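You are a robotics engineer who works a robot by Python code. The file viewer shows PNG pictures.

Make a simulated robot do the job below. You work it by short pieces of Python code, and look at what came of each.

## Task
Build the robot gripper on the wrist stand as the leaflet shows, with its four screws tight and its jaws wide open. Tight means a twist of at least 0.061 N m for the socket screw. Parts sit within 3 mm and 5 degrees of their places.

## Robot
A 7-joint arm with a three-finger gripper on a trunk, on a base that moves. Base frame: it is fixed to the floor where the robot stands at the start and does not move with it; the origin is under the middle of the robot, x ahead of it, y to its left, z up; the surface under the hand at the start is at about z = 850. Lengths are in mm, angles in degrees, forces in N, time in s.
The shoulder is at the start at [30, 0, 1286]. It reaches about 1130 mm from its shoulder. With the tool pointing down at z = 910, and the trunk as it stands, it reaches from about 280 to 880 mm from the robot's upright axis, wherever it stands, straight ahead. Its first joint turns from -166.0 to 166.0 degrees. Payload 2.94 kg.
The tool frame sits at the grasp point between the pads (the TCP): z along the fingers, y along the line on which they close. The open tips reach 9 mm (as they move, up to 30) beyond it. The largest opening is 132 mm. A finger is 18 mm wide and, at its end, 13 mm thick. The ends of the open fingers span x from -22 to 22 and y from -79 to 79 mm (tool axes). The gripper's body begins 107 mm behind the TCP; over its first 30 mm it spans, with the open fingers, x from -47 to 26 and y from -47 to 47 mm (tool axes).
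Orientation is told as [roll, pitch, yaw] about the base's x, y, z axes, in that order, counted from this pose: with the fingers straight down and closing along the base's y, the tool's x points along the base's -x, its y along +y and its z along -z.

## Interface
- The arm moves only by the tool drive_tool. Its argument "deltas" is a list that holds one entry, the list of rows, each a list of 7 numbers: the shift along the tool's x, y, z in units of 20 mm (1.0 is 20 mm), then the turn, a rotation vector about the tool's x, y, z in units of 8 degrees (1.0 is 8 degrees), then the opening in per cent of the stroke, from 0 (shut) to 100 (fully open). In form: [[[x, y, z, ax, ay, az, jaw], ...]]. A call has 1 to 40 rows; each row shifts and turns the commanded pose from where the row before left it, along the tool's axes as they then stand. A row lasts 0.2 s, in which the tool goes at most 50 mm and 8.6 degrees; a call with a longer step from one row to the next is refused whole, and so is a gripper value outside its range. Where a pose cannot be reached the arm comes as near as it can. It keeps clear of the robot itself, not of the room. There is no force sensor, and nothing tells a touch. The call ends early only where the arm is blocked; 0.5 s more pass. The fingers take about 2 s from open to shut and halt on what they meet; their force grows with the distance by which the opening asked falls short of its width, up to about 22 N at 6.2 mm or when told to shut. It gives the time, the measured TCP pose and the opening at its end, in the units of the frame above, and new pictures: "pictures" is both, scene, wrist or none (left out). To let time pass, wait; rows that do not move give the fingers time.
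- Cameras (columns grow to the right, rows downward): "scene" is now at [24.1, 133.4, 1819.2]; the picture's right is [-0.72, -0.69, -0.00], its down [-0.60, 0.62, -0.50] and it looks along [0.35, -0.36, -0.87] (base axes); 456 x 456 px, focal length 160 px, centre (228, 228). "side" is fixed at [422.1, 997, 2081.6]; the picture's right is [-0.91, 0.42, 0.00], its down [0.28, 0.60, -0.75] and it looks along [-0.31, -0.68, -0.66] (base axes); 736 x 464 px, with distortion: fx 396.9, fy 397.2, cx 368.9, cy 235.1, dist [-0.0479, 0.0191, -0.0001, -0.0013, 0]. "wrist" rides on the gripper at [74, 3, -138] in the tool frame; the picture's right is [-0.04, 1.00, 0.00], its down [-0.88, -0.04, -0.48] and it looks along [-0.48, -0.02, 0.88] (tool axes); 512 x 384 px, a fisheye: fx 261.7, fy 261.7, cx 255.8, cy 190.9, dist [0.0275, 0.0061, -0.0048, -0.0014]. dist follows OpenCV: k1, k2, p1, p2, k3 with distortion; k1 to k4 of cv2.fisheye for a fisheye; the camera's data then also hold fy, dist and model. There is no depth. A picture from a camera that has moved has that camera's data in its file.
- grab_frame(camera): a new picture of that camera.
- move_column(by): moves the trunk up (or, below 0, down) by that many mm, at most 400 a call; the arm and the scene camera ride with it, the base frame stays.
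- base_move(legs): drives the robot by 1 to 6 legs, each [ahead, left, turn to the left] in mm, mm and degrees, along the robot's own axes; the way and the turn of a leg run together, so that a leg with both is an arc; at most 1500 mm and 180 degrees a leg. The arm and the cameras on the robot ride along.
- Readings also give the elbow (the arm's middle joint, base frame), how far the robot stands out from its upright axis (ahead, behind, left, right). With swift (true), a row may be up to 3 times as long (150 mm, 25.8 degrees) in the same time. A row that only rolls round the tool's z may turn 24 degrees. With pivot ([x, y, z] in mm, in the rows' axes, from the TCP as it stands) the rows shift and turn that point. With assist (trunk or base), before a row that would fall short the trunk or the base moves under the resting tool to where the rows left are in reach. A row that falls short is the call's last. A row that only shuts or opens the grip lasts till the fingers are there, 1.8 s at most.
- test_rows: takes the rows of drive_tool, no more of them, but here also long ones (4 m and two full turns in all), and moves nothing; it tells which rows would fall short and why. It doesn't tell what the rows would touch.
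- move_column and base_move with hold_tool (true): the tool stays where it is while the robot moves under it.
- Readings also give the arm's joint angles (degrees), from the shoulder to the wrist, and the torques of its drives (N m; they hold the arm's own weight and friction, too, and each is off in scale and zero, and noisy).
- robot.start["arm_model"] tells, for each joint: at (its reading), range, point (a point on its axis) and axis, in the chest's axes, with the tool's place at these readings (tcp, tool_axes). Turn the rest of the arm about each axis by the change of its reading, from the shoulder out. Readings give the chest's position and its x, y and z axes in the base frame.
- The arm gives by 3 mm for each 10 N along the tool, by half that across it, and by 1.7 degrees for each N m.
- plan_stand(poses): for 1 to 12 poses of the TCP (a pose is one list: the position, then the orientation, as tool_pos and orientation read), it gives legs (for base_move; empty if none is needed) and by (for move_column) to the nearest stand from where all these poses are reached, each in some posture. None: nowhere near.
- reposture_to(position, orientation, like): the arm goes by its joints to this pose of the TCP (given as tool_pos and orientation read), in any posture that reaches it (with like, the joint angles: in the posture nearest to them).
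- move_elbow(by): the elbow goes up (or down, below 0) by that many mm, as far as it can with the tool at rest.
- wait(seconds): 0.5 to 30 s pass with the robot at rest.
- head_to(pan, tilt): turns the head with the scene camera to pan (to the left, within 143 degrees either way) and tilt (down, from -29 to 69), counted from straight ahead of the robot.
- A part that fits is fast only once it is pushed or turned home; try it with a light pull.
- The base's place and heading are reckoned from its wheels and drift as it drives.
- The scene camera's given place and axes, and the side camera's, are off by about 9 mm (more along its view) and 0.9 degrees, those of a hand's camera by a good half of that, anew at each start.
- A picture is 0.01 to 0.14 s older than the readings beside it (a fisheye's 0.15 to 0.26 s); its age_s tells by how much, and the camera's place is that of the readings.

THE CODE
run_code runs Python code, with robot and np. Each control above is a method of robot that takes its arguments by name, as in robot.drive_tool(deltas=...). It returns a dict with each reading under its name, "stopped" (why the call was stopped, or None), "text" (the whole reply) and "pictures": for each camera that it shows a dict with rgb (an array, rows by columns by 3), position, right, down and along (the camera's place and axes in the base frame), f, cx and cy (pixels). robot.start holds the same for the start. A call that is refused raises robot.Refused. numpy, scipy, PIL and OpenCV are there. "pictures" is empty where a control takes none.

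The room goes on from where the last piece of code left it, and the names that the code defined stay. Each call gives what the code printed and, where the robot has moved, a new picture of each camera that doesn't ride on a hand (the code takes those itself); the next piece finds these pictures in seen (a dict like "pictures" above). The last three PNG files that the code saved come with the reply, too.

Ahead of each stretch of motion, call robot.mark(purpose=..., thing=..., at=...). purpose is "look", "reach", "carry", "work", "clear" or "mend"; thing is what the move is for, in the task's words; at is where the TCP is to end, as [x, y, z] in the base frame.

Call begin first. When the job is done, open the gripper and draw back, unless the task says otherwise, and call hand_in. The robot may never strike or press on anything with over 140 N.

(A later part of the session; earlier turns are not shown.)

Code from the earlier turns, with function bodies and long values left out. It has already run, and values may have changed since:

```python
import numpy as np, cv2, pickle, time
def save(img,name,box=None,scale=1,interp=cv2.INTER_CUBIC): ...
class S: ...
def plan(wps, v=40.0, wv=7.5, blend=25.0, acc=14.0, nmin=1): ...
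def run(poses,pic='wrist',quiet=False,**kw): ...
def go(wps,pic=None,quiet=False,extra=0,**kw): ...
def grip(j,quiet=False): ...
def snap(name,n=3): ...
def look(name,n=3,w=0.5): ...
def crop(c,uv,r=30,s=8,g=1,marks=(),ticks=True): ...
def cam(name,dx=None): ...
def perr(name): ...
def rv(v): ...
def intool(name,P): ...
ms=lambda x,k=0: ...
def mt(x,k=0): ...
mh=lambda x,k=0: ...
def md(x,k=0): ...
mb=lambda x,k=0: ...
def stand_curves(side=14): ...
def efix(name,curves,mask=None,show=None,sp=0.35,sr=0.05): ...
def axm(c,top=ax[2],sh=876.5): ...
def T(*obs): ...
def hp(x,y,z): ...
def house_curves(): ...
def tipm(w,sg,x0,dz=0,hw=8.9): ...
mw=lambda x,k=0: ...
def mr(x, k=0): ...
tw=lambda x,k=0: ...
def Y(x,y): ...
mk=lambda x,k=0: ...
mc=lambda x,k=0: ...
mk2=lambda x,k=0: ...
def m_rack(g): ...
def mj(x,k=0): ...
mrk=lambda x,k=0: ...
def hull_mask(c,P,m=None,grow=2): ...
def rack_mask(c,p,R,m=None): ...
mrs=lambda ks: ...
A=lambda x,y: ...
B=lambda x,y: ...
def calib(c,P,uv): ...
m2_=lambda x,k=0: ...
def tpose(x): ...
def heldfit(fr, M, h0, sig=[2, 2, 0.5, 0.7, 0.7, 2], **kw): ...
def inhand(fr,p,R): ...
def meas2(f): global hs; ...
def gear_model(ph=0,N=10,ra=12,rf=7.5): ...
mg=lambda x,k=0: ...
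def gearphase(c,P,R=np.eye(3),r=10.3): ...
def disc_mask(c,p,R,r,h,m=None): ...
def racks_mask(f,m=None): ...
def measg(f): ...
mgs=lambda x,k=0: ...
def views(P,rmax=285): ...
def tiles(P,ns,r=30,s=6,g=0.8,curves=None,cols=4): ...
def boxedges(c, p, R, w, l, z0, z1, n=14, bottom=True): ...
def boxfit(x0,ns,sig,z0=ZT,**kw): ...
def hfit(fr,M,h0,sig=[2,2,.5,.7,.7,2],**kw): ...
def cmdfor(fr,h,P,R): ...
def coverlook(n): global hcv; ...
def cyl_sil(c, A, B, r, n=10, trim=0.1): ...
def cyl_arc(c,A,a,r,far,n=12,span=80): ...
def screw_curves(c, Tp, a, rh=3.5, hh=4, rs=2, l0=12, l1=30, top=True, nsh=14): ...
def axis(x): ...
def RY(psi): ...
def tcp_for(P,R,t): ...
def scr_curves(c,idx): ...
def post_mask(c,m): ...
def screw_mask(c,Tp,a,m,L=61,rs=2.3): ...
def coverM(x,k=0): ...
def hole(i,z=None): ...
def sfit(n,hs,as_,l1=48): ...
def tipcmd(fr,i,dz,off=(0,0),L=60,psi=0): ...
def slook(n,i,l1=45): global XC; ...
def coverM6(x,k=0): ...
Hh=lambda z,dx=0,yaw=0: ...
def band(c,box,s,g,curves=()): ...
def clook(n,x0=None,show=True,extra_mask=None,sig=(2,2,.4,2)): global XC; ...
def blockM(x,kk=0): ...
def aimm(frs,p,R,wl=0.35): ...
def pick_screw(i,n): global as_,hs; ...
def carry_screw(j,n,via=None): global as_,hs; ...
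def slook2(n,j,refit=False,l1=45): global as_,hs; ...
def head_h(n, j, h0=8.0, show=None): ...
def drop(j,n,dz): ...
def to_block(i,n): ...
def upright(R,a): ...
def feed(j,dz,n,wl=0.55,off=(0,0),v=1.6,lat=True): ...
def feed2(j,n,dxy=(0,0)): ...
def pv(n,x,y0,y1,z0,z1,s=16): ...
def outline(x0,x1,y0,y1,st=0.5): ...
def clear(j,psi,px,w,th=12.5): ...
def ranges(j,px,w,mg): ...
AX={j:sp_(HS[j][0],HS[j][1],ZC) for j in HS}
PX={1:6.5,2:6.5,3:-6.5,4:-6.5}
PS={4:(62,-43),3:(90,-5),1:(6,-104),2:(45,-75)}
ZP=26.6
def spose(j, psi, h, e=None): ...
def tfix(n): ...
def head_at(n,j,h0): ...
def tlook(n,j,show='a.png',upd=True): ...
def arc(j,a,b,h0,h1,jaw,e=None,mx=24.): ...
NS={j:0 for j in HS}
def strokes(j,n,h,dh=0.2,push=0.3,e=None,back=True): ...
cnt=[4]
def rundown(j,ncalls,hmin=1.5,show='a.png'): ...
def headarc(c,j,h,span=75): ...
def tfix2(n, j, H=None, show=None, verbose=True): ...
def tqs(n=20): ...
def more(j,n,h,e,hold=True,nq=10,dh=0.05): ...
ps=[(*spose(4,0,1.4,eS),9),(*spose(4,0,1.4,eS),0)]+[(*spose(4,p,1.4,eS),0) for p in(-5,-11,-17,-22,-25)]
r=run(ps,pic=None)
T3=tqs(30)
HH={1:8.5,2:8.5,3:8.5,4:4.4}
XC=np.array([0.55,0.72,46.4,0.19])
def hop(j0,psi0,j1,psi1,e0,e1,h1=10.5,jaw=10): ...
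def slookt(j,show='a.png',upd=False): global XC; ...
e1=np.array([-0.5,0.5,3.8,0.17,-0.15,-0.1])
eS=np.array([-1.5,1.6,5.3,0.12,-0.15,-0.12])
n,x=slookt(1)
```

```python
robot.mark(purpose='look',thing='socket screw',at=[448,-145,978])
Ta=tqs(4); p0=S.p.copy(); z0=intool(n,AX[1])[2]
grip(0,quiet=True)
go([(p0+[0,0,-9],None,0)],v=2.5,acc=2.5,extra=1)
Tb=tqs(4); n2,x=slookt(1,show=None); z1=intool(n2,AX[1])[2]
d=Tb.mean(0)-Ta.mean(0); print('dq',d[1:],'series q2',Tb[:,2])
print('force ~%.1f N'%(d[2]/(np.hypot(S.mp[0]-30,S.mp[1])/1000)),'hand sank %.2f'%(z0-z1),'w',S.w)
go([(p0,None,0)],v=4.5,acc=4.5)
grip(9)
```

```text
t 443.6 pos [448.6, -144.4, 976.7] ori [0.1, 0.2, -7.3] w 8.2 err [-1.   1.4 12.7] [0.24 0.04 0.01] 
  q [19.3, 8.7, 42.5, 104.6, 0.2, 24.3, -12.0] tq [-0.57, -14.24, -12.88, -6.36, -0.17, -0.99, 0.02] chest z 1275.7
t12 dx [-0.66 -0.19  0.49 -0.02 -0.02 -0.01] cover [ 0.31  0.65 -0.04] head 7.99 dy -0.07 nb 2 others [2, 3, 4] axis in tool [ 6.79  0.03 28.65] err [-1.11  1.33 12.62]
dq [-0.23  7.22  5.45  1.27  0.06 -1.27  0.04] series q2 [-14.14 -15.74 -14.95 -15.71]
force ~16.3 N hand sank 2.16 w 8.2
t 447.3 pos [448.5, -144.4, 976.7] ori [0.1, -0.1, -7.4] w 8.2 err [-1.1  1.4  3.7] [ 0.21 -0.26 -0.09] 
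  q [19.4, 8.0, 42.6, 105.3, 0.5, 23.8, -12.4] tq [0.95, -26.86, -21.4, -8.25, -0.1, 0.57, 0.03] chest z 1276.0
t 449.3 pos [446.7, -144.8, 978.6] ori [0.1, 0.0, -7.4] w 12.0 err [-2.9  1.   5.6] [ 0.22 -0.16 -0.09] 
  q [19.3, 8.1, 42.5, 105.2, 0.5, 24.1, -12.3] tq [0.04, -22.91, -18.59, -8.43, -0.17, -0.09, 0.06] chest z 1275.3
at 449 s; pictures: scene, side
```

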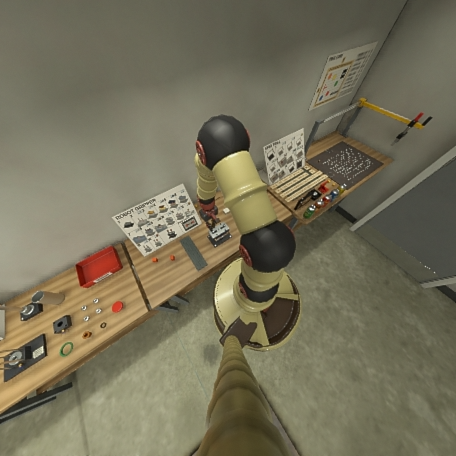

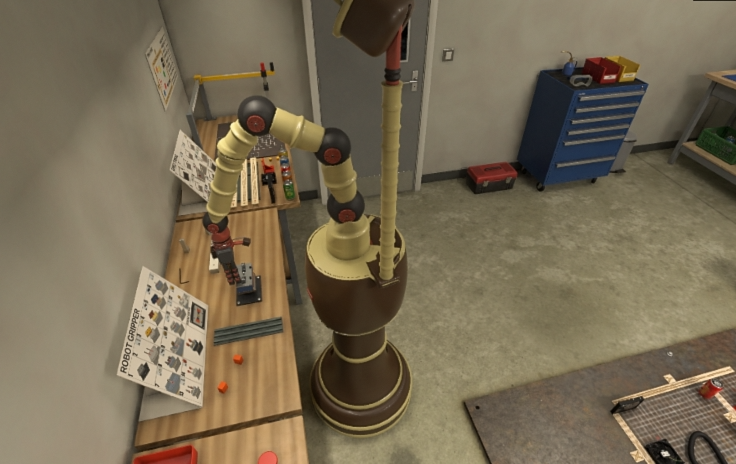

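```python
robot.mark(purpose='work',thing='socket screw',at=[447,-145,976])
EH=[np.r_[perr('t10')],np.r_[perr('t11')]]
DR=np.zeros(3)
def rundown(j,ncalls,hmin=1.5,show='a.png'):
    global eS
    a,b=PS[j]; dh=abs(a-b)/360*0.7; per=3 if len(arc(j,a,b,0,0,0))<=5 else 2
    for k in range(ncalls):
        h=max(HH[j]-4.5,hmin); d=min(dh,(h-hmin)/per+0.02)
        r=strokes(j,per,h,dh=d,push=0.1,e=eS); HH[j]=max(HH[j]-per*dh,4.4)
        if r['stopped']: return False
    exp=HH[j]; n,x=slookt(j,show=show); HH[j]=0.6*exp+0.4*x[9]
    eS=eS.copy(); eS[:3]=0.45*eS[:3]+0.55*perr(n)[0]; print('strokes',NS[j],'expected %.2f'%exp,'eS',eS[:3]); return True
eS[:3]=[-2.0,1.5,5.7]; HH[1]=8.05
rundown(1,2,show=None); rundown(1,2)
```

```text
t 459.8 pos [449.6, -145.5, 977.2] ori [0.1, 0.1, -7.2] w 12.0 err [-0.5  0.2  5.4] [ 0.23 -0.06  0.11] 
  q [19.2, 8.5, 42.3, 104.9, 0.3, 24.1, -12.3] tq [0.1, -19.98, -16.01, -6.39, -0.03, 0.01, 0.02] chest z 1275.3
t 470.2 pos [450.5, -144.7, 977.4] ori [0.1, -0.2, -7.1] w 12.0 err [0.4 1.  6.2] [ 0.19 -0.36  0.21] 
  q [19.3, 8.6, 42.1, 105.0, 0.6, 23.9, -12.7] tq [0.41, -18.25, -13.68, -4.11, -0.16, 0.61, -0.07] chest z 1275.3
t13 dx [-0.14  0.03  0.53 -0.04  0.04 -0.01] cover [ 0.02  0.96 -0.3 ] head 6.85 dy -0.01 nb 2 others [2, 3, 4] axis in tool [ 9.26 -0.12 29.21] err [0.63 1.11 6.01]
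strokes 9 expected 6.83 eS [-0.55  1.29  5.87]
t 481.3 pos [449.4, -145.2, 977.2] ori [0.2, -0.2, -7.4] w 12.0 err [0.8 0.3 6.8] [ 0.29 -0.37 -0.09] 
  q [19.3, 8.6, 42.2, 105.0, 0.7, 23.9, -12.6] tq [0.14, -16.73, -13.63, -4.63, -0.27, 0.49, -0.02] chest z 1275.3
t 496.3 pos [449.0, -145.3, 976.9] ori [0.0, 0.3, -7.2] w 11.0 err [0.4 0.2 6.7] [0.16 0.15 0.11] 
  q [19.2, 8.9, 42.1, 104.8, -0.1, 24.4, -11.8] tq [-1.07, -16.78, -13.63, -5.9, -0.14, -0.67, -0.08] chest z 1276.5
t14 dx [ 0.23  0.58  0.27 -0.    0.   -0.05] cover [-0.54  0.87 -0.12] head 5.57 dy -0.10 nb 2 others [2, 3, 4] axis in tool [ 7.16 -0.03 28.94] err [0.23 1.07 6.73]
strokes 15 expected 5.61 eS [-0.12  1.17  6.34]
at 497 s; pictures: scene, side, a.png
```

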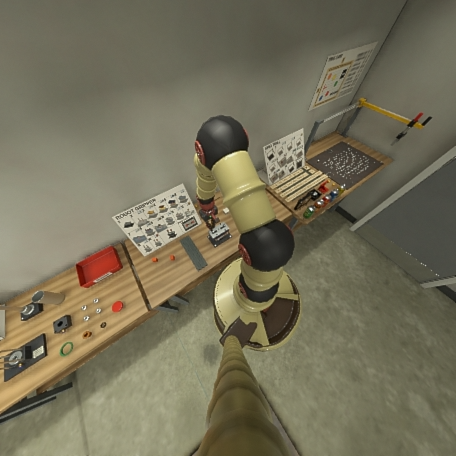

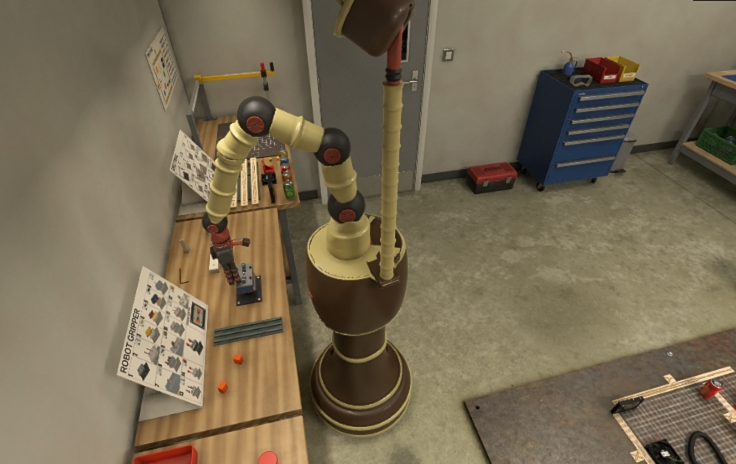

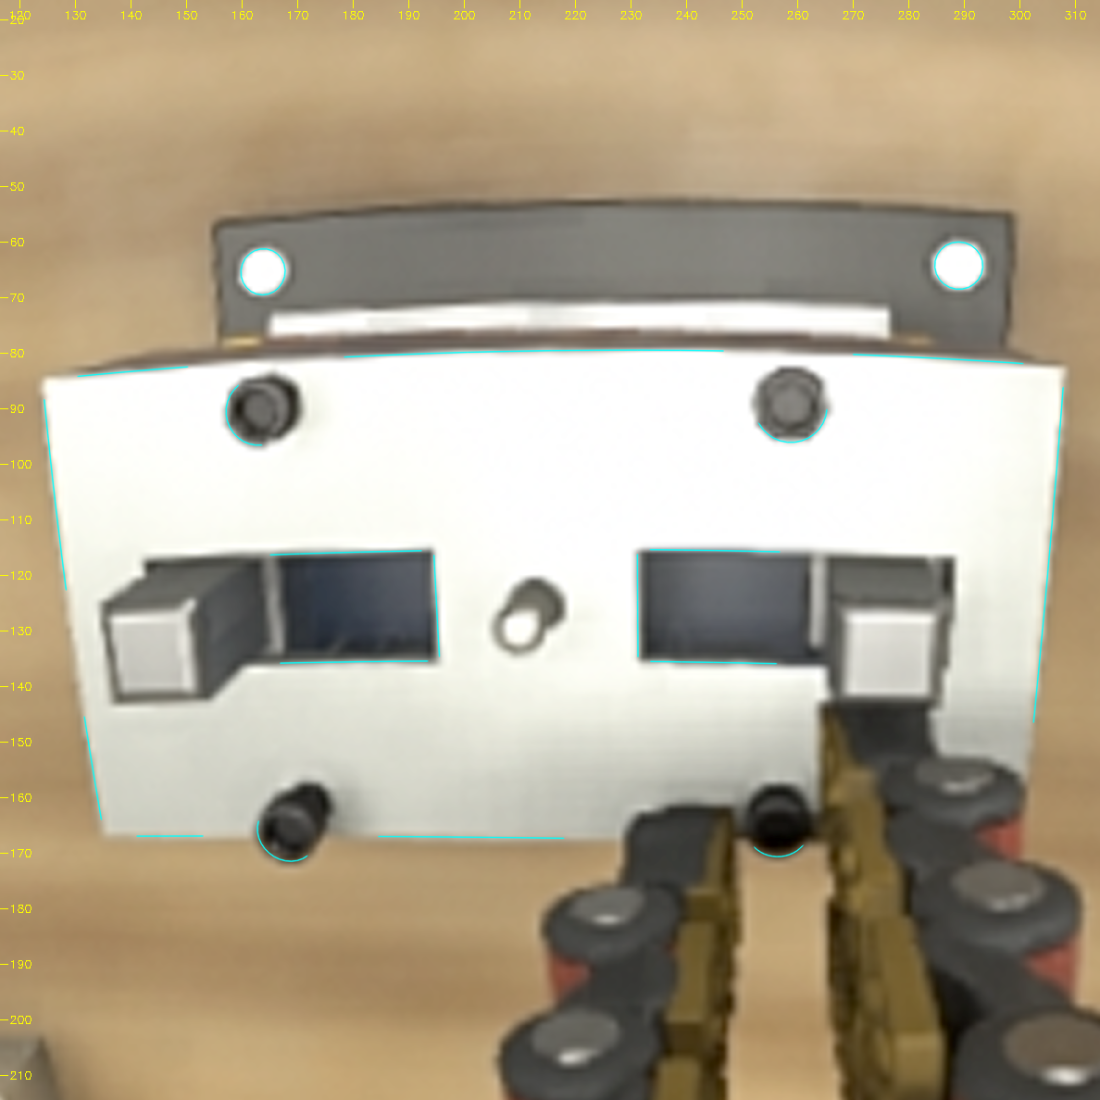

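```python
go([(S.p+[0,0,4.2],None,9)],v=4,acc=4)
Ta=tqs(3); print(Ta.mean(0)[1:]); n,x=slookt(1,show=None); print('tips',intool(n,AX[1])[2]-ZP)
c=cam(n); save(crop(c,(265,160),40,12,0.55),'a.png')
```

```text
t 497.3 pos [448.9, -145.5, 977.0] ori [0.0, 0.4, -7.4] w 11.4 err [0.3 0.  2.6] [ 0.17  0.25 -0.09] 
  q [19.2, 8.8, 42.1, 104.9, -0.1, 24.4, -11.8] tq [1.15, -19.88, -16.53, -7.73, 0.02, -0.38, -0.11] chest z 1275.8
[  0.32 -19.3  -16.17  -6.88  -0.13  -0.32  -0.1 ]
t15 dx [ 0.39  0.11  0.7  -0.05  0.   -0.01] cover [-0.47  0.92 -0.24] head 5.61 dy -0.07 nb 2 others [2, 3, 4] axis in tool [ 7.28  0.25 28.99] err [0.32 0.75 2.59]
tips 2.3948255489200143
at 499 s; pictures: scene, side, a.png
```

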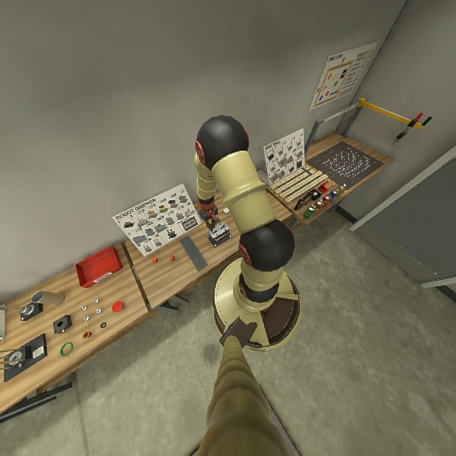

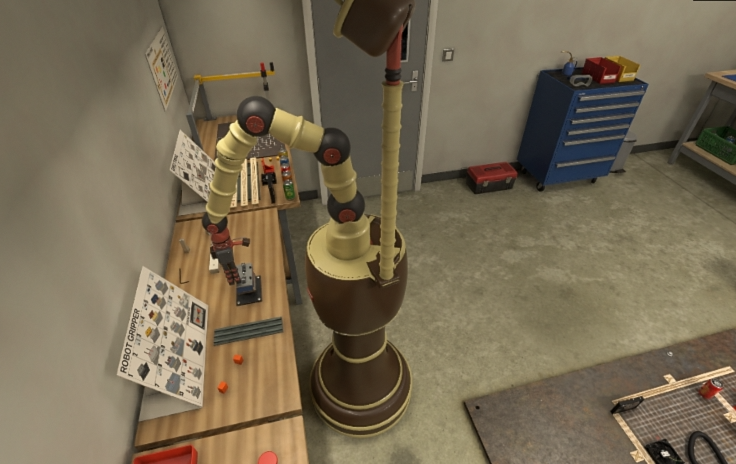

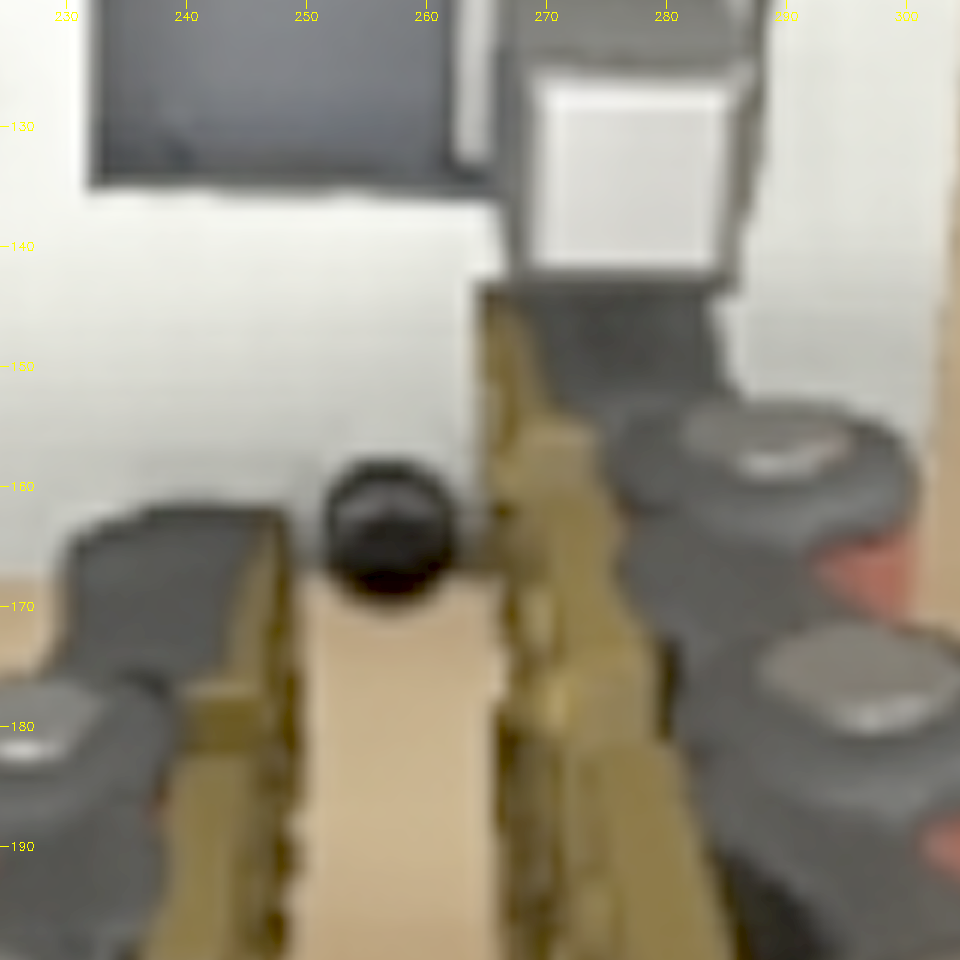

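```python
r=go([(S.p+[0,0,4.0],None,9)],v=4,acc=4); print(r['text'])
Ta=tqs(3); print(Ta.mean(0)[1:]); n,x=slookt(1,show=None); print('tips',intool(n,AX[1])[2]-ZP)
```

```text
t 499.9 pos [448.5, -145.9, 979.2] ori [0.0, 0.2, -7.4] w 11.5 err [-0.1 -0.4  0.8] [ 0.15  0.05 -0.09] 
  q [19.3, 8.3, 42.1, 105.2, 0.1, 24.5, -12.0] tq [0.29, -22.71, -18.71, -7.6, 0.05, -0.12, 0.09] chest z 1275.7
clock: 499.9
tool_pos: [448.5, -145.9, 979.2]
orientation: [0.0, 0.2, -7.4]
gripper_width: 11.5
joint angles: [19.3, 8.3, 42.1, 105.2, 0.1, 24.5, -12.0]
joint torques: [0.29, -22.71, -18.71, -7.6, 0.05, -0.12, 0.09]
elbow: [250.3, -75.4, 1608.0]
joints allow a turn about the tool's z of: [180.0, -160.0]
trunk travel left (down, up): [-341.0, 199.0]
robot x, y, heading: [2.0, -1.1, -0.2]
stands out: [511.0, 298.0, 270.0, 270.0]
chest position: [5.9, -1.2, 1275.7]
chest axes: [[1.0, 0.0, -0.0038], [0.0, 1.0, 0.0002], [0.0038, -0.0002, 1.0]]
head pan, tilt: [-46.1, 59.8]
[  0.09 -22.26 -18.47  -7.6   -0.02   0.    -0.01]
t16 dx [-0.53 -0.04  0.4  -0.02 -0.01  0.  ] cover [-0.48  0.9  -0.23] head 5.56 dy 0.04 nb 2 others [2, 3, 4] axis in tool [ 7.28  1.   31.75] err [0.18 0.02 1.36]
tips 5.148380434482075
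at 502 s; pictures: scene, side
```

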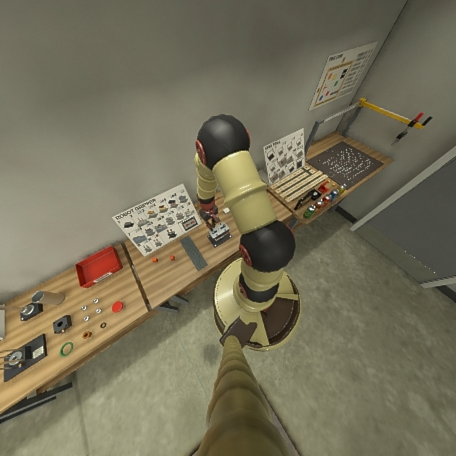

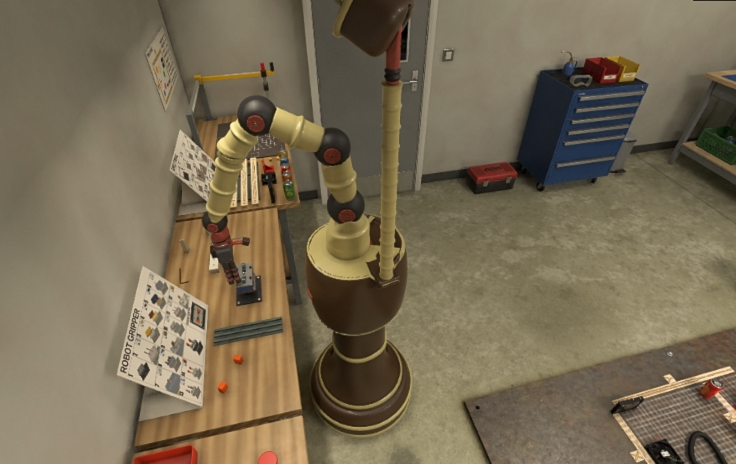

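```python
Q2F={1:(-22.4,-18.3)}
def load(j,T=None):
    t=np.array(S.last['joint torques']) if T is None else T
    return ((t[1]-Q2F[j][0])+(t[2]-Q2F[j][1])/0.75)/2     # in q2-Nm, about 1 mm of give each
def adapt(j,k=0.7,pred=0.):
    global eS
    e=S.mp-S.p; L=load(j); e[2]-=L if L>0.9 else 0
    eS=eS.copy(); eS[:3]=(1-k)*eS[:3]+k*e; eS[2]+=pred; print('   load %.1f'%L,'eS',eS[:3])
eS[:3]=[0.1,0.0,0.7]
go([(*spose(1,4,2.7,eS),9)],v=3,acc=3,quiet=True)
for k in range(2):
    strokes(1,3,2.7,dh=0.0,push=0.1,e=eS); adapt(1,pred=-0.3)
HH[1]=4.5; n,x=slookt(1); print('tips',intool(n,AX[1])[2]-ZP)
```

```text
t 512.8 pos [448.3, -142.8, 979.3] ori [-0.2, 0.2, -7.3] w 12.0 err [0.3 1.4 2.7] [-0.05  0.07  0.01] 
  q [18.9, 8.1, 42.2, 105.4, -0.5, 24.1, -11.2] tq [0.45, -21.4, -18.05, -7.96, 0.0, -0.13, 0.04] chest z 1275.8
   load 0.7 eS [0.24 1.   1.81]
t 523.2 pos [448.7, -144.9, 977.1] ori [0.0, 0.3, -7.4] w 12.7 err [0.8 0.3 1.6] [ 0.16  0.15 -0.09] 
  q [19.3, 8.6, 41.8, 105.5, 0.0, 24.0, -12.0] tq [0.47, -22.22, -18.26, -8.67, -0.13, 0.05, 0.05] chest z 1275.8
   load 0.1 eS [0.67 0.53 1.38]
t17 dx [-0.17 -0.57  0.69 -0.01 -0.05  0.02] cover [-0.38  0.98 -0.12] head 4.67 dy -0.08 nb 2 others [2, 3, 4] axis in tool [ 6.68  0.55 29.71] err [0.39 0.28 2.2 ]
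tips 3.1082884497240784
at 524 s; pictures: scene, side, a.png
```

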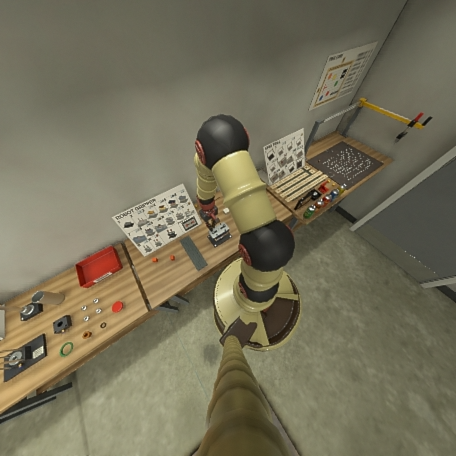

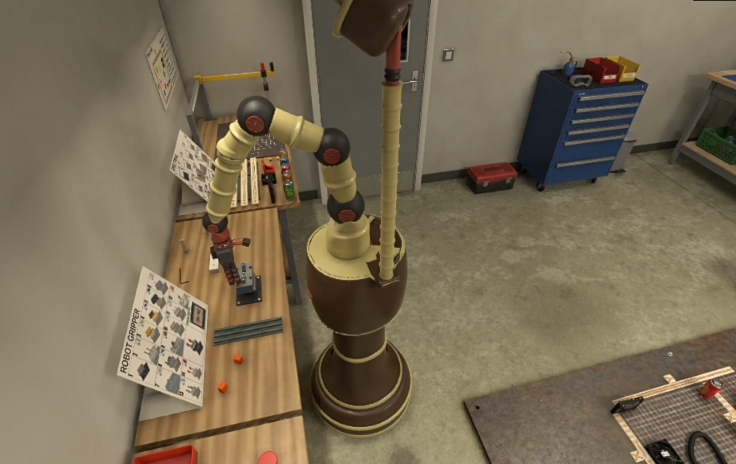

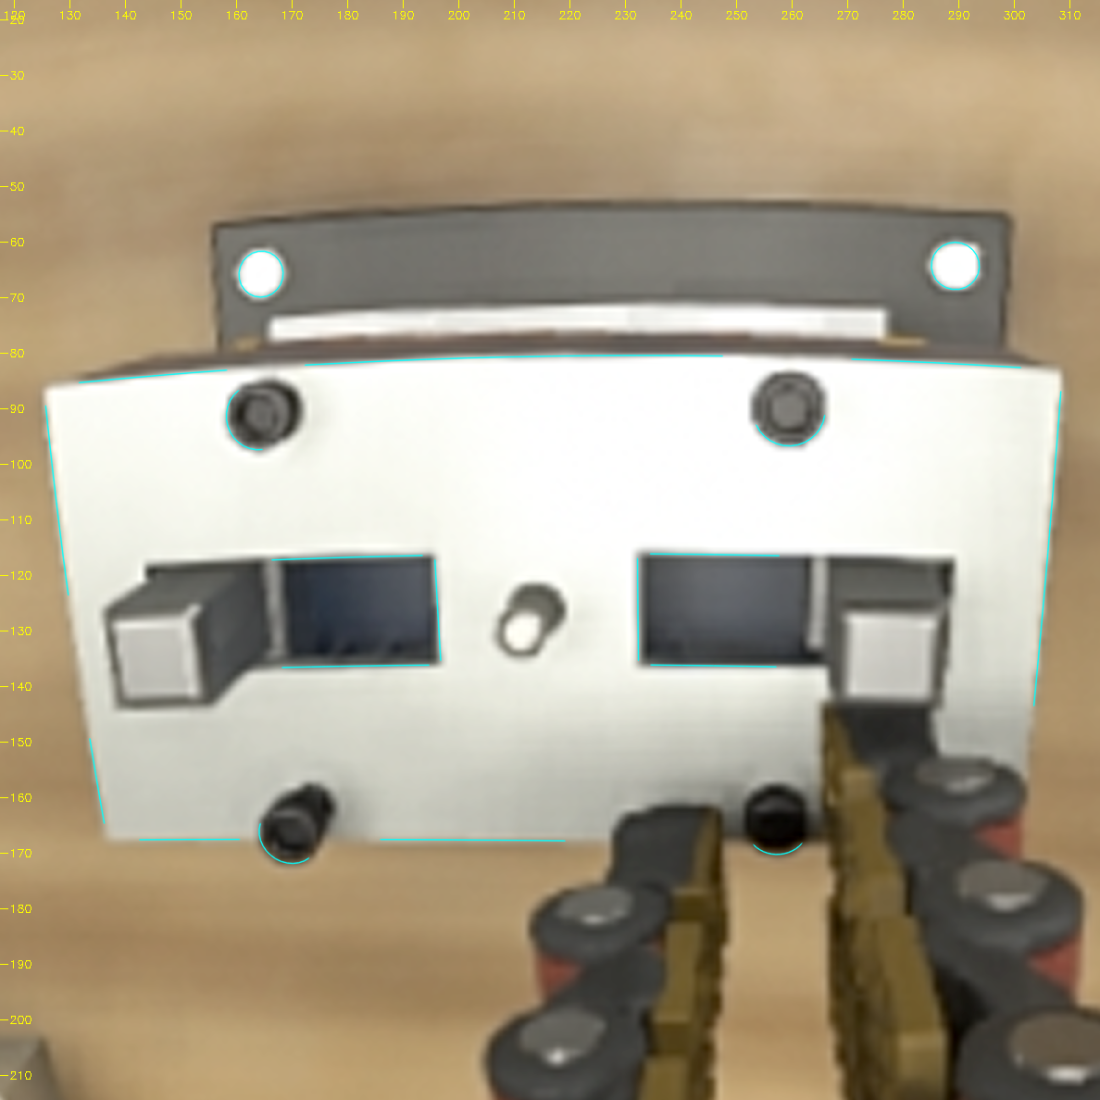

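```python
def slowend(j,a,b,h,e,pre=True):
    ang=[]; x=a
    tail=[6,4,2.5,1.5,0.9,0.5,0.3,0.2,0.12,0.08]; L=abs(b-a)-sum(tail); n=max(1,int(np.ceil(L/8.4)))
    steps=[L/n]*n+tail
    ps=[(*spose(j,a,h,e),9),(*spose(j,a,h,e),0)]+[(*spose(j,a-s,h,e),0) for s in np.cumsum(steps)]
    return run(ps,pic=None)
def held(j,nq=20,show=None):
    T=tqs(nq); m=T.mean(0)[1:]; print('mean',m,'q7 %.3f +- %.3f'%(m[6],0.062/np.sqrt(nq)),'halves %.3f %.3f'%(T[:nq//2,7].mean(),T[nq//2:,7].mean()),'w',S.w)
    n='t%d'%cnt[0]; cnt[0]+=1; snap(n); x=tfix2(n,j,show=show); print('tips %.2f'%(intool(n,AX[j])[2]-ZP)); return n,T
eS[:3]=[0.5,0.3,1.9]
slowend(1,4,-80,2.3,eS); NS[1]+=1
n,T=held(1,show='a.png')
```

```text
t 528.6 pos [441.8, -156.2, 976.6] ori [0.4, -0.9, -91.1] w 4.0 err [ 0.7 -5.9  1.6] [-0.79 -0.53  0.22] 
  q [20.0, 7.8, 42.2, 106.3, -1.9, 22.8, 73.0] tq [-6.88, -20.38, -15.34, -4.02, 1.8, 1.61, 0.06] chest z 1275.8
mean [ -7.09 -20.05 -14.37  -2.48   2.15   2.26  -0.04] q7 -0.043 +- 0.014 halves -0.049 -0.038 w 3.3
t18 dx [ 0.45 -0.26  0.3  -0.01 -0.05 -0.02] cover [-0.33  0.92 -0.21] head 4.14 dy 0.44 nb 1 others [3, 4] axis in tool [12.46 -2.3  29.02] err [ 2.19 -5.35  2.19]
tips 2.42
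at 539 s; pictures: scene, side, a.png
```

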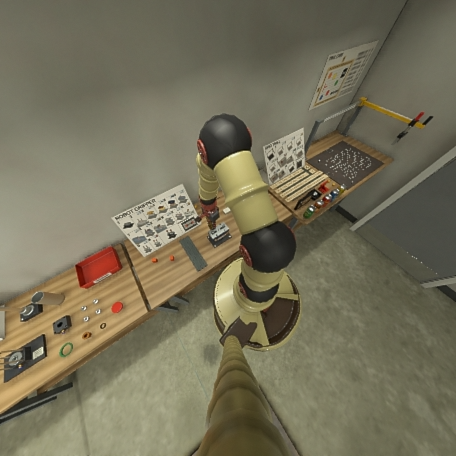

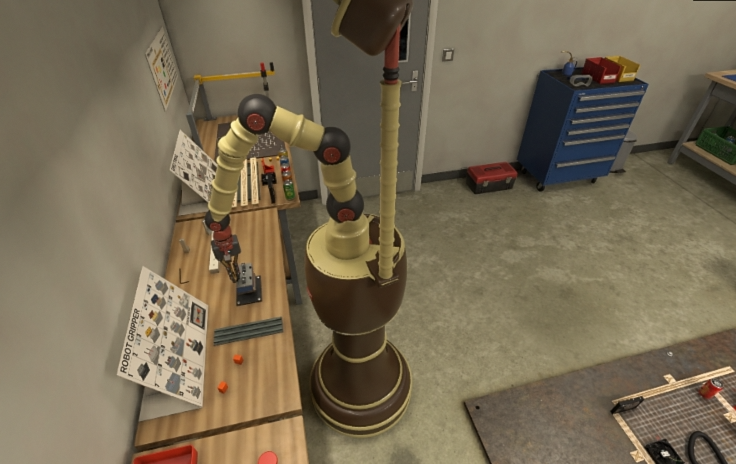

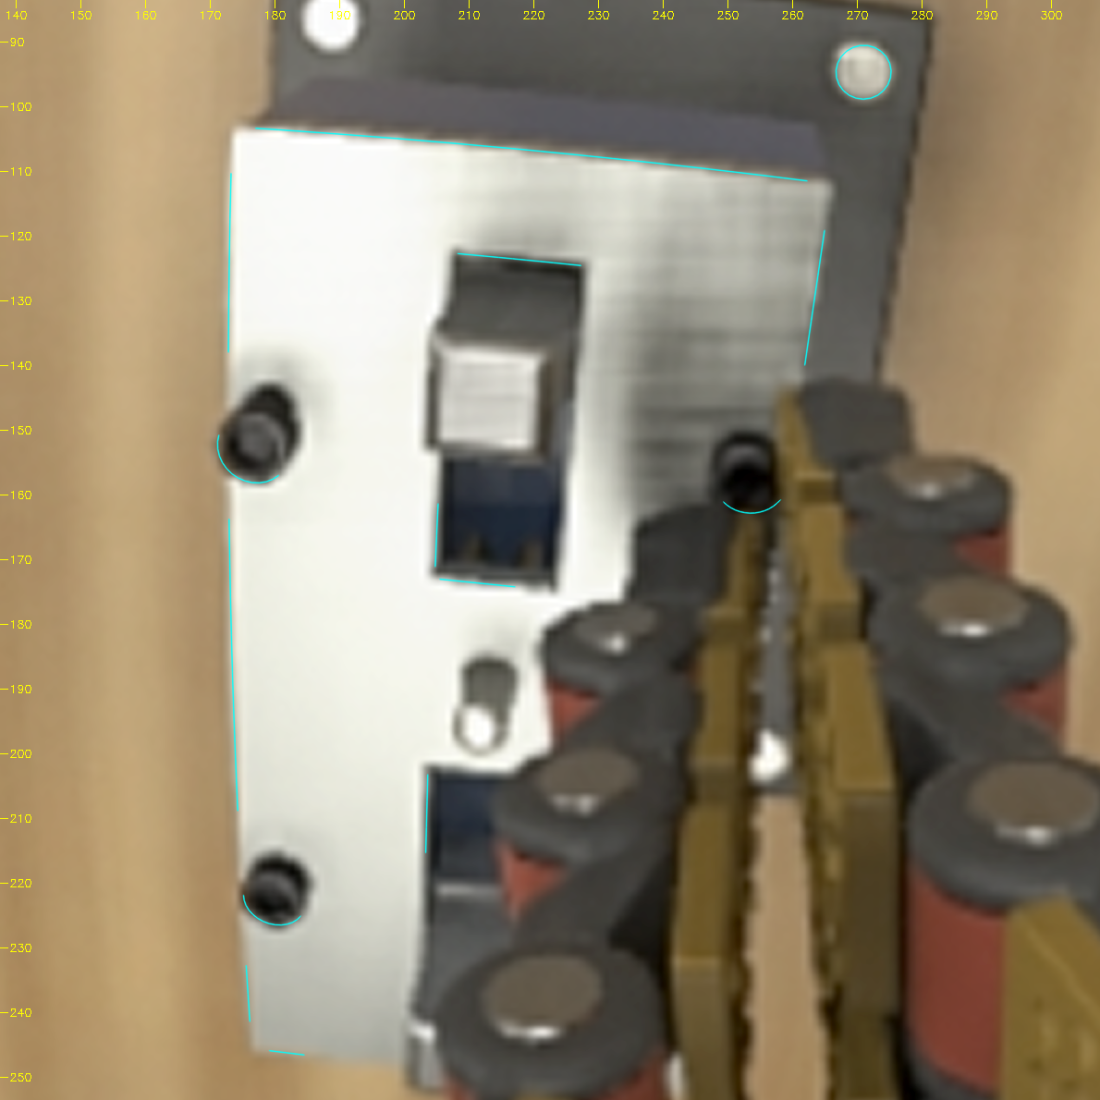

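```python
PX[1]=5.8
run([(S.p,S.R,10)]+arc(1,-80,-45,2.3,2.6,10,eS),pic=None,swift=True)
Tb=tqs(12); print('open',Tb.mean(0)[1:]); n='t%d'%cnt[0]; cnt[0]+=1; snap(n); HH[1]=4.4; x=tfix2(n,1); print('tips %.2f'%(intool(n,AX[1])[2]-ZP))
```

```text
t 540.6 pos [445.3, -146.3, 977.4] ori [-0.2, -0.1, -56.4] w 13.2 err [0.8 2.3 2.1] [-0.07 -0.04 -0.09] 
  q [19.6, 8.4, 41.9, 105.9, -0.4, 23.7, 37.1] tq [0.75, -22.5, -18.58, -8.2, -0.15, -0.11, 0.03] chest z 1277.0
open [ -0.11 -22.26 -17.99  -7.94  -0.05  -0.07  -0.  ]
t19 dx [-0.88 -0.72 -0.34  0.02  0.    0.  ] cover [-0.31  0.89 -0.19] head 4.90 dy -0.08 nb 1 others [3, 4] axis in tool [ 4.99 -0.42 29.44] err [0.32 1.21 2.15]
tips 2.84
at 547 s; pictures: scene, side
```

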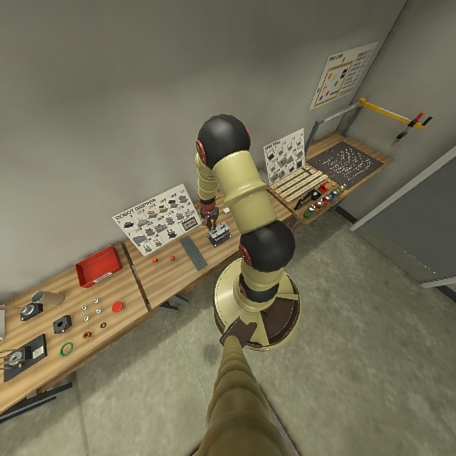

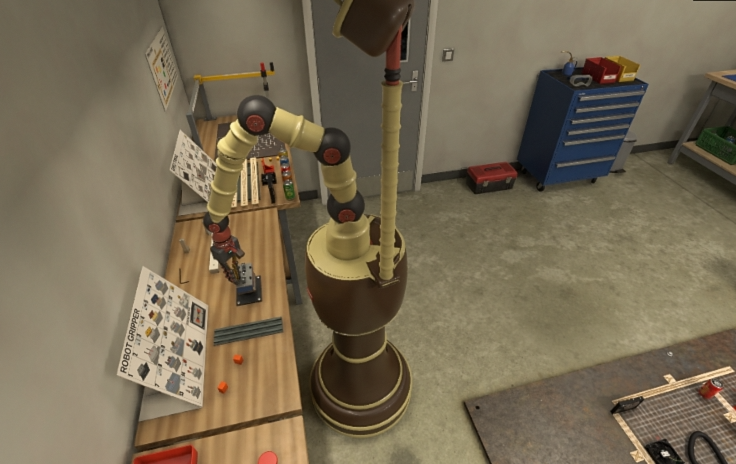

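```python
def shortturn(j,a,h,e,steps=(3,4,3,2,1.5,1,0.6,0.4,0.25,0.15,0.1)):
    ps=[(*spose(j,a,h,e),S.jaw),(*spose(j,a,h,e),0)]+[(*spose(j,a-s,h,e),0) for s in np.cumsum(steps)]
    return run(ps,pic=None)
eS[:3]=[0.45,0.9,2.1]
shortturn(1,-45,2.4,eS)
n,T=held(1,24,show='a.png')
```

```text
t 550.0 pos [443.0, -149.2, 976.4] ori [0.1, 0.1, -72.2] w 7.7 err [-0.1  0.7  1.5] [ 0.25 -0.21  0.11] 
  q [20.3, 8.4, 41.9, 106.0, 0.8, 23.4, 51.2] tq [0.78, -22.24, -18.31, -8.14, -0.32, -0.7, 0.03] chest z 1275.2
mean [  0.72 -22.15 -18.41  -8.71  -0.29  -0.73   0.02] q7 0.017 +- 0.013 halves -0.003 0.038 w 7.3
t20 dx [ 0.4  -0.05 -0.18  0.01 -0.03 -0.  ] cover [-0.33  0.88 -0.27] head 5.28 dy 0.17 nb 1 others [3, 4] axis in tool [ 6.16 -0.18 29.05] err [0.52 0.42 2.13]
tips 2.45
at 562 s; pictures: scene, side, a.png
```

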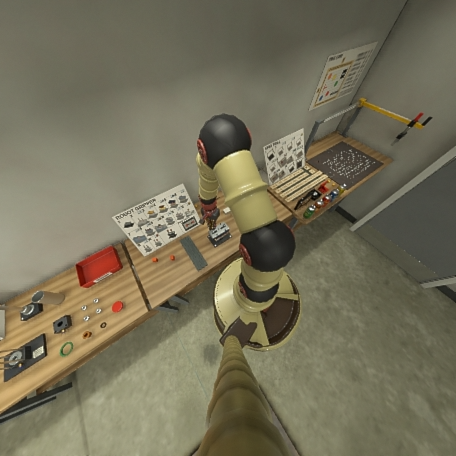

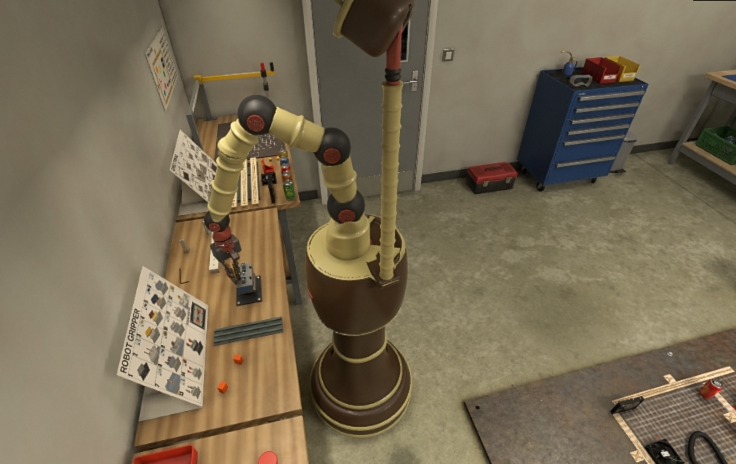

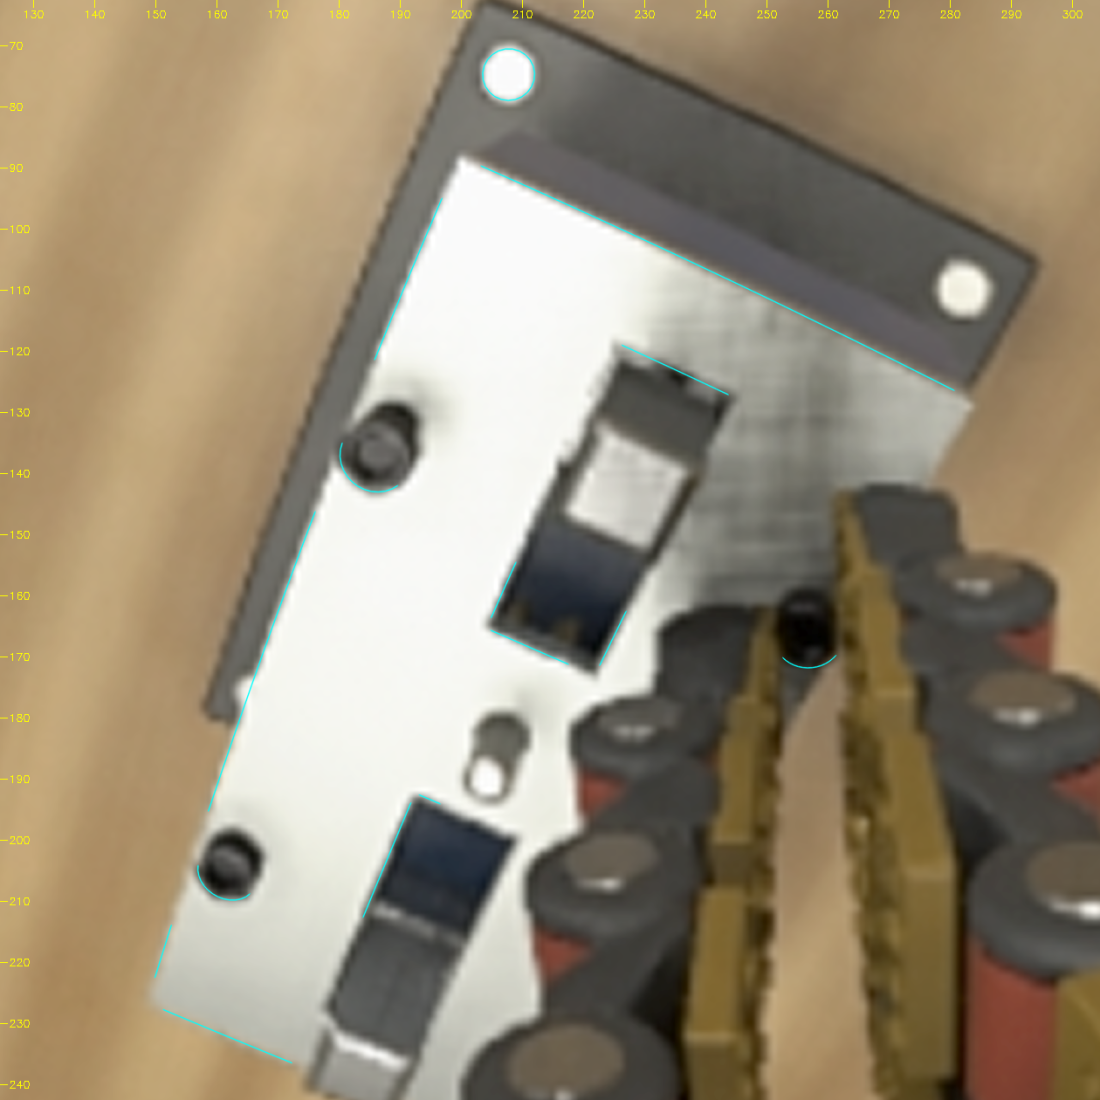

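```python
AM=robot.start['arm_model']; print(AM)
print({k:v for k,v in S.last.items() if k not in('pictures','text')})
```

```text
{'at': [66.94, 2.06, 26.07, 104.33, 0.02, 47.47, -66.96], 'range': [[-164.0, 164.0], [-84.0, 118.0], [-26.0, 95.0], [2.0, 147.0], [-164.0, 164.0], [-115.0, 115.0], [-172.0, 172.0]], 'point': [[28.0, 2.3, -176.9], [27.7, 2.7, 1.1], [30.4, -4.2, 224.6], [85.8, -134.6, 402.6], [135.0, -250.2, 344.4], [216.5, -441.2, 155.5], [216.7, -441.4, 85.5]], 'axis': [[0.0018, -0.0021, -1.0], [0.9201, 0.3917, 0.0008], [0.9201, 0.3917, 0.0008], [0.9201, 0.3917, 0.0008], [0.2902, -0.6803, -0.673], [0.9202, 0.3915, 0.0011], [0.0025, -0.0032, -1.0]], 'slides': [False, False, False, False, False, False, False], 'tcp': [217.2, -442.0, -112.5], 'tool_axes': [[-1.0, 0.0, -0.0025], [0.0, 1.0, -0.0032], [0.0025, -0.0032, -1.0]]}
{'stopped': None, 'clock': 562.2, 'tool_pos': [443.0, -149.3, 976.5], 'orientation': [0.2, 0.2, -72.2], 'gripper_width': 7.3, 'joint angles': [20.2, 8.4, 41.9, 105.9, 0.7, 23.5, 51.2], 'joint torques': [0.56, -21.6, -18.27, -8.53, -0.43, -0.81, 0.05], 'elbow': [246.2, -76.1, 1608.1], 'trunk travel left (down, up)': [-341.0, 199.0], 'robot x, y, heading': [2.0, -1.1, -0.2], 'stands out': [505.0, 298.0, 270.0, 270.0], 'chest position': [3.9, 0.8, 1275.2], 'chest axes': [[1.0, 0.0, -0.0034], [0.0, 1.0, -0.0002], [0.0034, 0.0002, 1.0]], 'head pan, tilt': [-46.1, 59.8]}
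at 562 s; pictures: none, as the robot has not moved
```

```python
def fk(q):
    P=np.array(AM['point'],float); A=np.array(AM['axis'],float); t=np.array(AM['tcp'],float); Rt=np.array(AM['tool_axes'],float).T
    for i in range(7):
        Q=rv(A[i]/np.linalg.norm(A[i])*(q[i]-AM['at'][i])); o=P[i].copy()
        P[i+1:]=(P[i+1:]-o)@Q.T+o; A[i+1:]=A[i+1:]@Q.T; t=Q@(t-o)+o; Rt=Q@Rt
    return P,A,t,Rt
TS=np.array([.42,.36,.34,.32,.06,.06,.06])
def wrench(q,dt,pt_tool,full=False,sc=0.06):
    # force on the hand (world axes) at a tool point, from a change in drive torques
    P,A,t,Rt=fk(q); X=t+Rt@np.asarray(pt_tool,float); J=np.array([np.cross(A[i],X-P[i])/1000 for i in range(7)])
    M=-np.c_[J,A[:,2]] if full else -J
    w=1/np.sqrt((TS/2)**2+(sc*np.asarray(dt))**2); x=np.linalg.lstsq(M*w[:,None],np.asarray(dt)*w,rcond=None)[0]
    return x,np.asarray(dt)-M@x
print(fk([20.2,8.4,41.9,105.9,0.7,23.5,51.2])[2]+[3.9,0.8,1275.2])
print('push test',wrench([19.3,8.7,42.5,104.6,0.2,24.3,-12.0],[-0.23,7.22,5.45,1.27,0.06,-1.27,0.04],[6.8,0,24]))
print('push test first',wrench([19.3,8.7,42.5,104.6,0.2,24.3,-12.0],np.array([-0.57,-14.24,-12.88,-6.36,-0.17,-0.99,0.02])-[0.1,-22.35,-18.3,-8.1,-0.04,-0.03,0],[6.8,0,24]))
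print('big',wrench([26.6,7.5,44.2,101.1,-0.3,27.2,-15.0],np.array([0.9,-9.68,-8.03,-1.7,-0.5,-0.17,-0.02])-[0,-22.6,-18.6,-8.2,-0.04,-0.03,0],[10,0,50]))
print('t18',wrench([20.0,7.8,42.2,106.3,-1.9,22.8,73.0],np.array([-7.09,-20.05,-14.37,-2.48,2.15,2.26,-0.043])-[-0.1,-22.26,-18,-7.94,-0.05,-0.07,0],[12.5,-2.3,26],True))
print('t20',wrench([20.2,8.4,41.9,105.9,0.7,23.5,51.2],np.array([0.72,-22.15,-18.41,-8.71,-0.29,-0.73,0.017])-[-0.1,-22.26,-18,-7.94,-0.05,-0.07,0],[6.2,-.2,26],True))
print('t7',wrench([28.4,3.3,44.3,112.0,-0.2,20.4,26.2],np.array([2.2,-19.86,-17.2,-7.2,-0.645,-0.075,0.04])-[0.1,-18.9,-16.4,-6.7,-0.06,0.05,-0.007],[-9.4,-.3,26],True))
Pk=np.array([650,-365,851.]); vs=views(Pk); print(vs[:20])
ns=['p2b','p2a','xa','sa','k3a','k4a','t0','k1c']
save(tiles(Pk,ns,r=50,s=4,g=0.8),'a.png')
```

```text
[ 443.06 -146.92  980.53]
push test (array([-3.88,  0.88, 19.12]), array([-0.02,  0.17, -0.09, -0.01, -0.  ,  0.01,  0.04]))
push test first (array([-2.6 ,  1.51, 18.5 ]), array([-0.9 ,  1.01, -0.41, -0.06, -0.07,  0.02,  0.03]))
big (array([ 1.62,  2.55, 27.12]), array([-0.43,  0.68, -0.96,  0.39, -0.04, -0.  ,  0.01]))
t18 (array([  1.96, -19.3 ,  -1.51,  -0.05]), array([ 0.64,  0.16, -0.33,  0.24,  0.21,  0.  , -0.01]))
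t20 (array([-1.28,  2.65,  1.96,  0.01]), array([-0.09, -0.06, -0.05,  0.21, -0.01, -0.03,  0.01]))
t7 (array([ 2.42,  5.24, -1.78, -0.01]), array([-0.18, -0.14,  0.08,  0.08, -0.02, -0.01,  0.01]))
[(307, 'k1a'), (319, 'p1b'), (319, 'p1c'), (338, 'p2b'), (352, 'p2a'), (357, 'p1a'), (363, 'xb'), (378, 'xa'), (381, 'sb'), (382, 'sc'), (396, 'sa'), (432, 't0'), (432, 't2'), (432, 't3'), (432, 't4'), (432, 't5'), (440, 't18'), (443, 'yc'), (446, 't13'), (447, 't12')]
at 562 s; pictures: a.png
```

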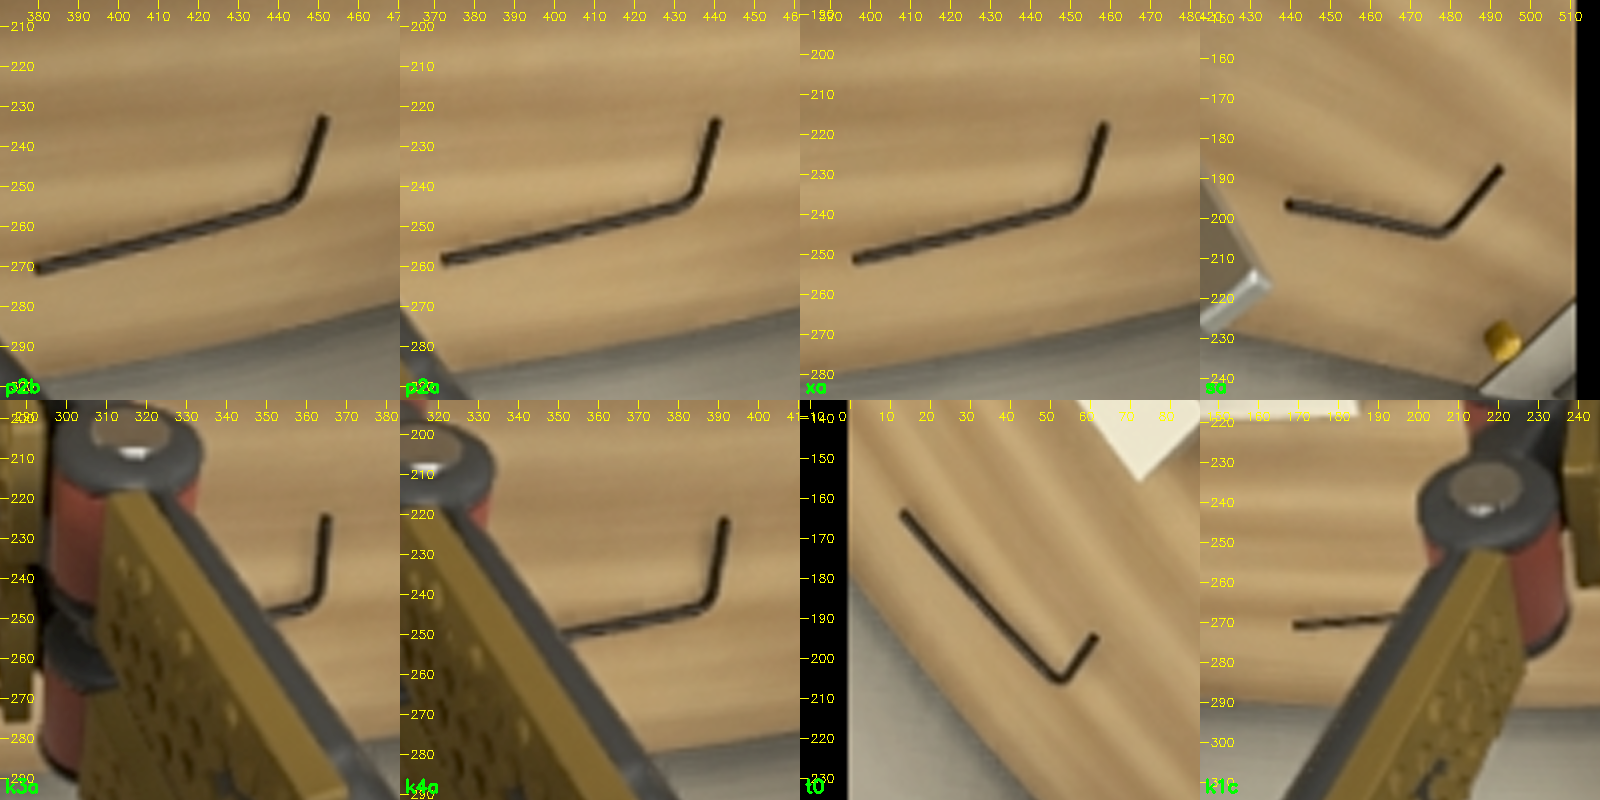

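```python
PX[1]=6.5; PS[2]=(38,-67); HH[1]=4.4; HH[2]=HH[3]=8.7
robot.mark(purpose='work',thing='socket screw',at=[float(round(a)) for a in spose(2,30,4.3,np.zeros(6))[0]])
eS[:3]=[0.4,0.6,2.1]
hop(1,-61,2,30,eS,eS,h1=11.5)
n,x=slookt(2); t=(np.array(S.last['joint torques'])+tqs(1)[0,1:])/2; Q2F[2]=(t[1]-0.5,t[2]); print(Q2F)
```

```text
t 566.5 pos [435.1, -201.0, 986.3] ori [0.1, -0.1, 18.3] w 13.6 err [-0.4 -0.3  2.3] [ 0.25 -0.21 -0.39] 
  q [26.6, 8.9, 40.9, 104.5, 0.6, 25.6, -45.6] tq [0.35, -22.55, -18.36, -8.62, 0.07, -0.14, -0.09] chest z 1276.3
t21 dx [ 0.31  0.15  0.02  0.   -0.05  0.01] cover [-0.16  1.06 -0.19] head 8.96 dy -0.15 nb 2 others [3, 4] axis in tool [ 6.83  0.63 38.17] err [ 0.9  -0.16  2.18]
{1: (-22.4, -18.3), 2: (np.float64(-23.29), np.float64(-18.39))}
at 568 s; pictures: scene, side, a.png
```

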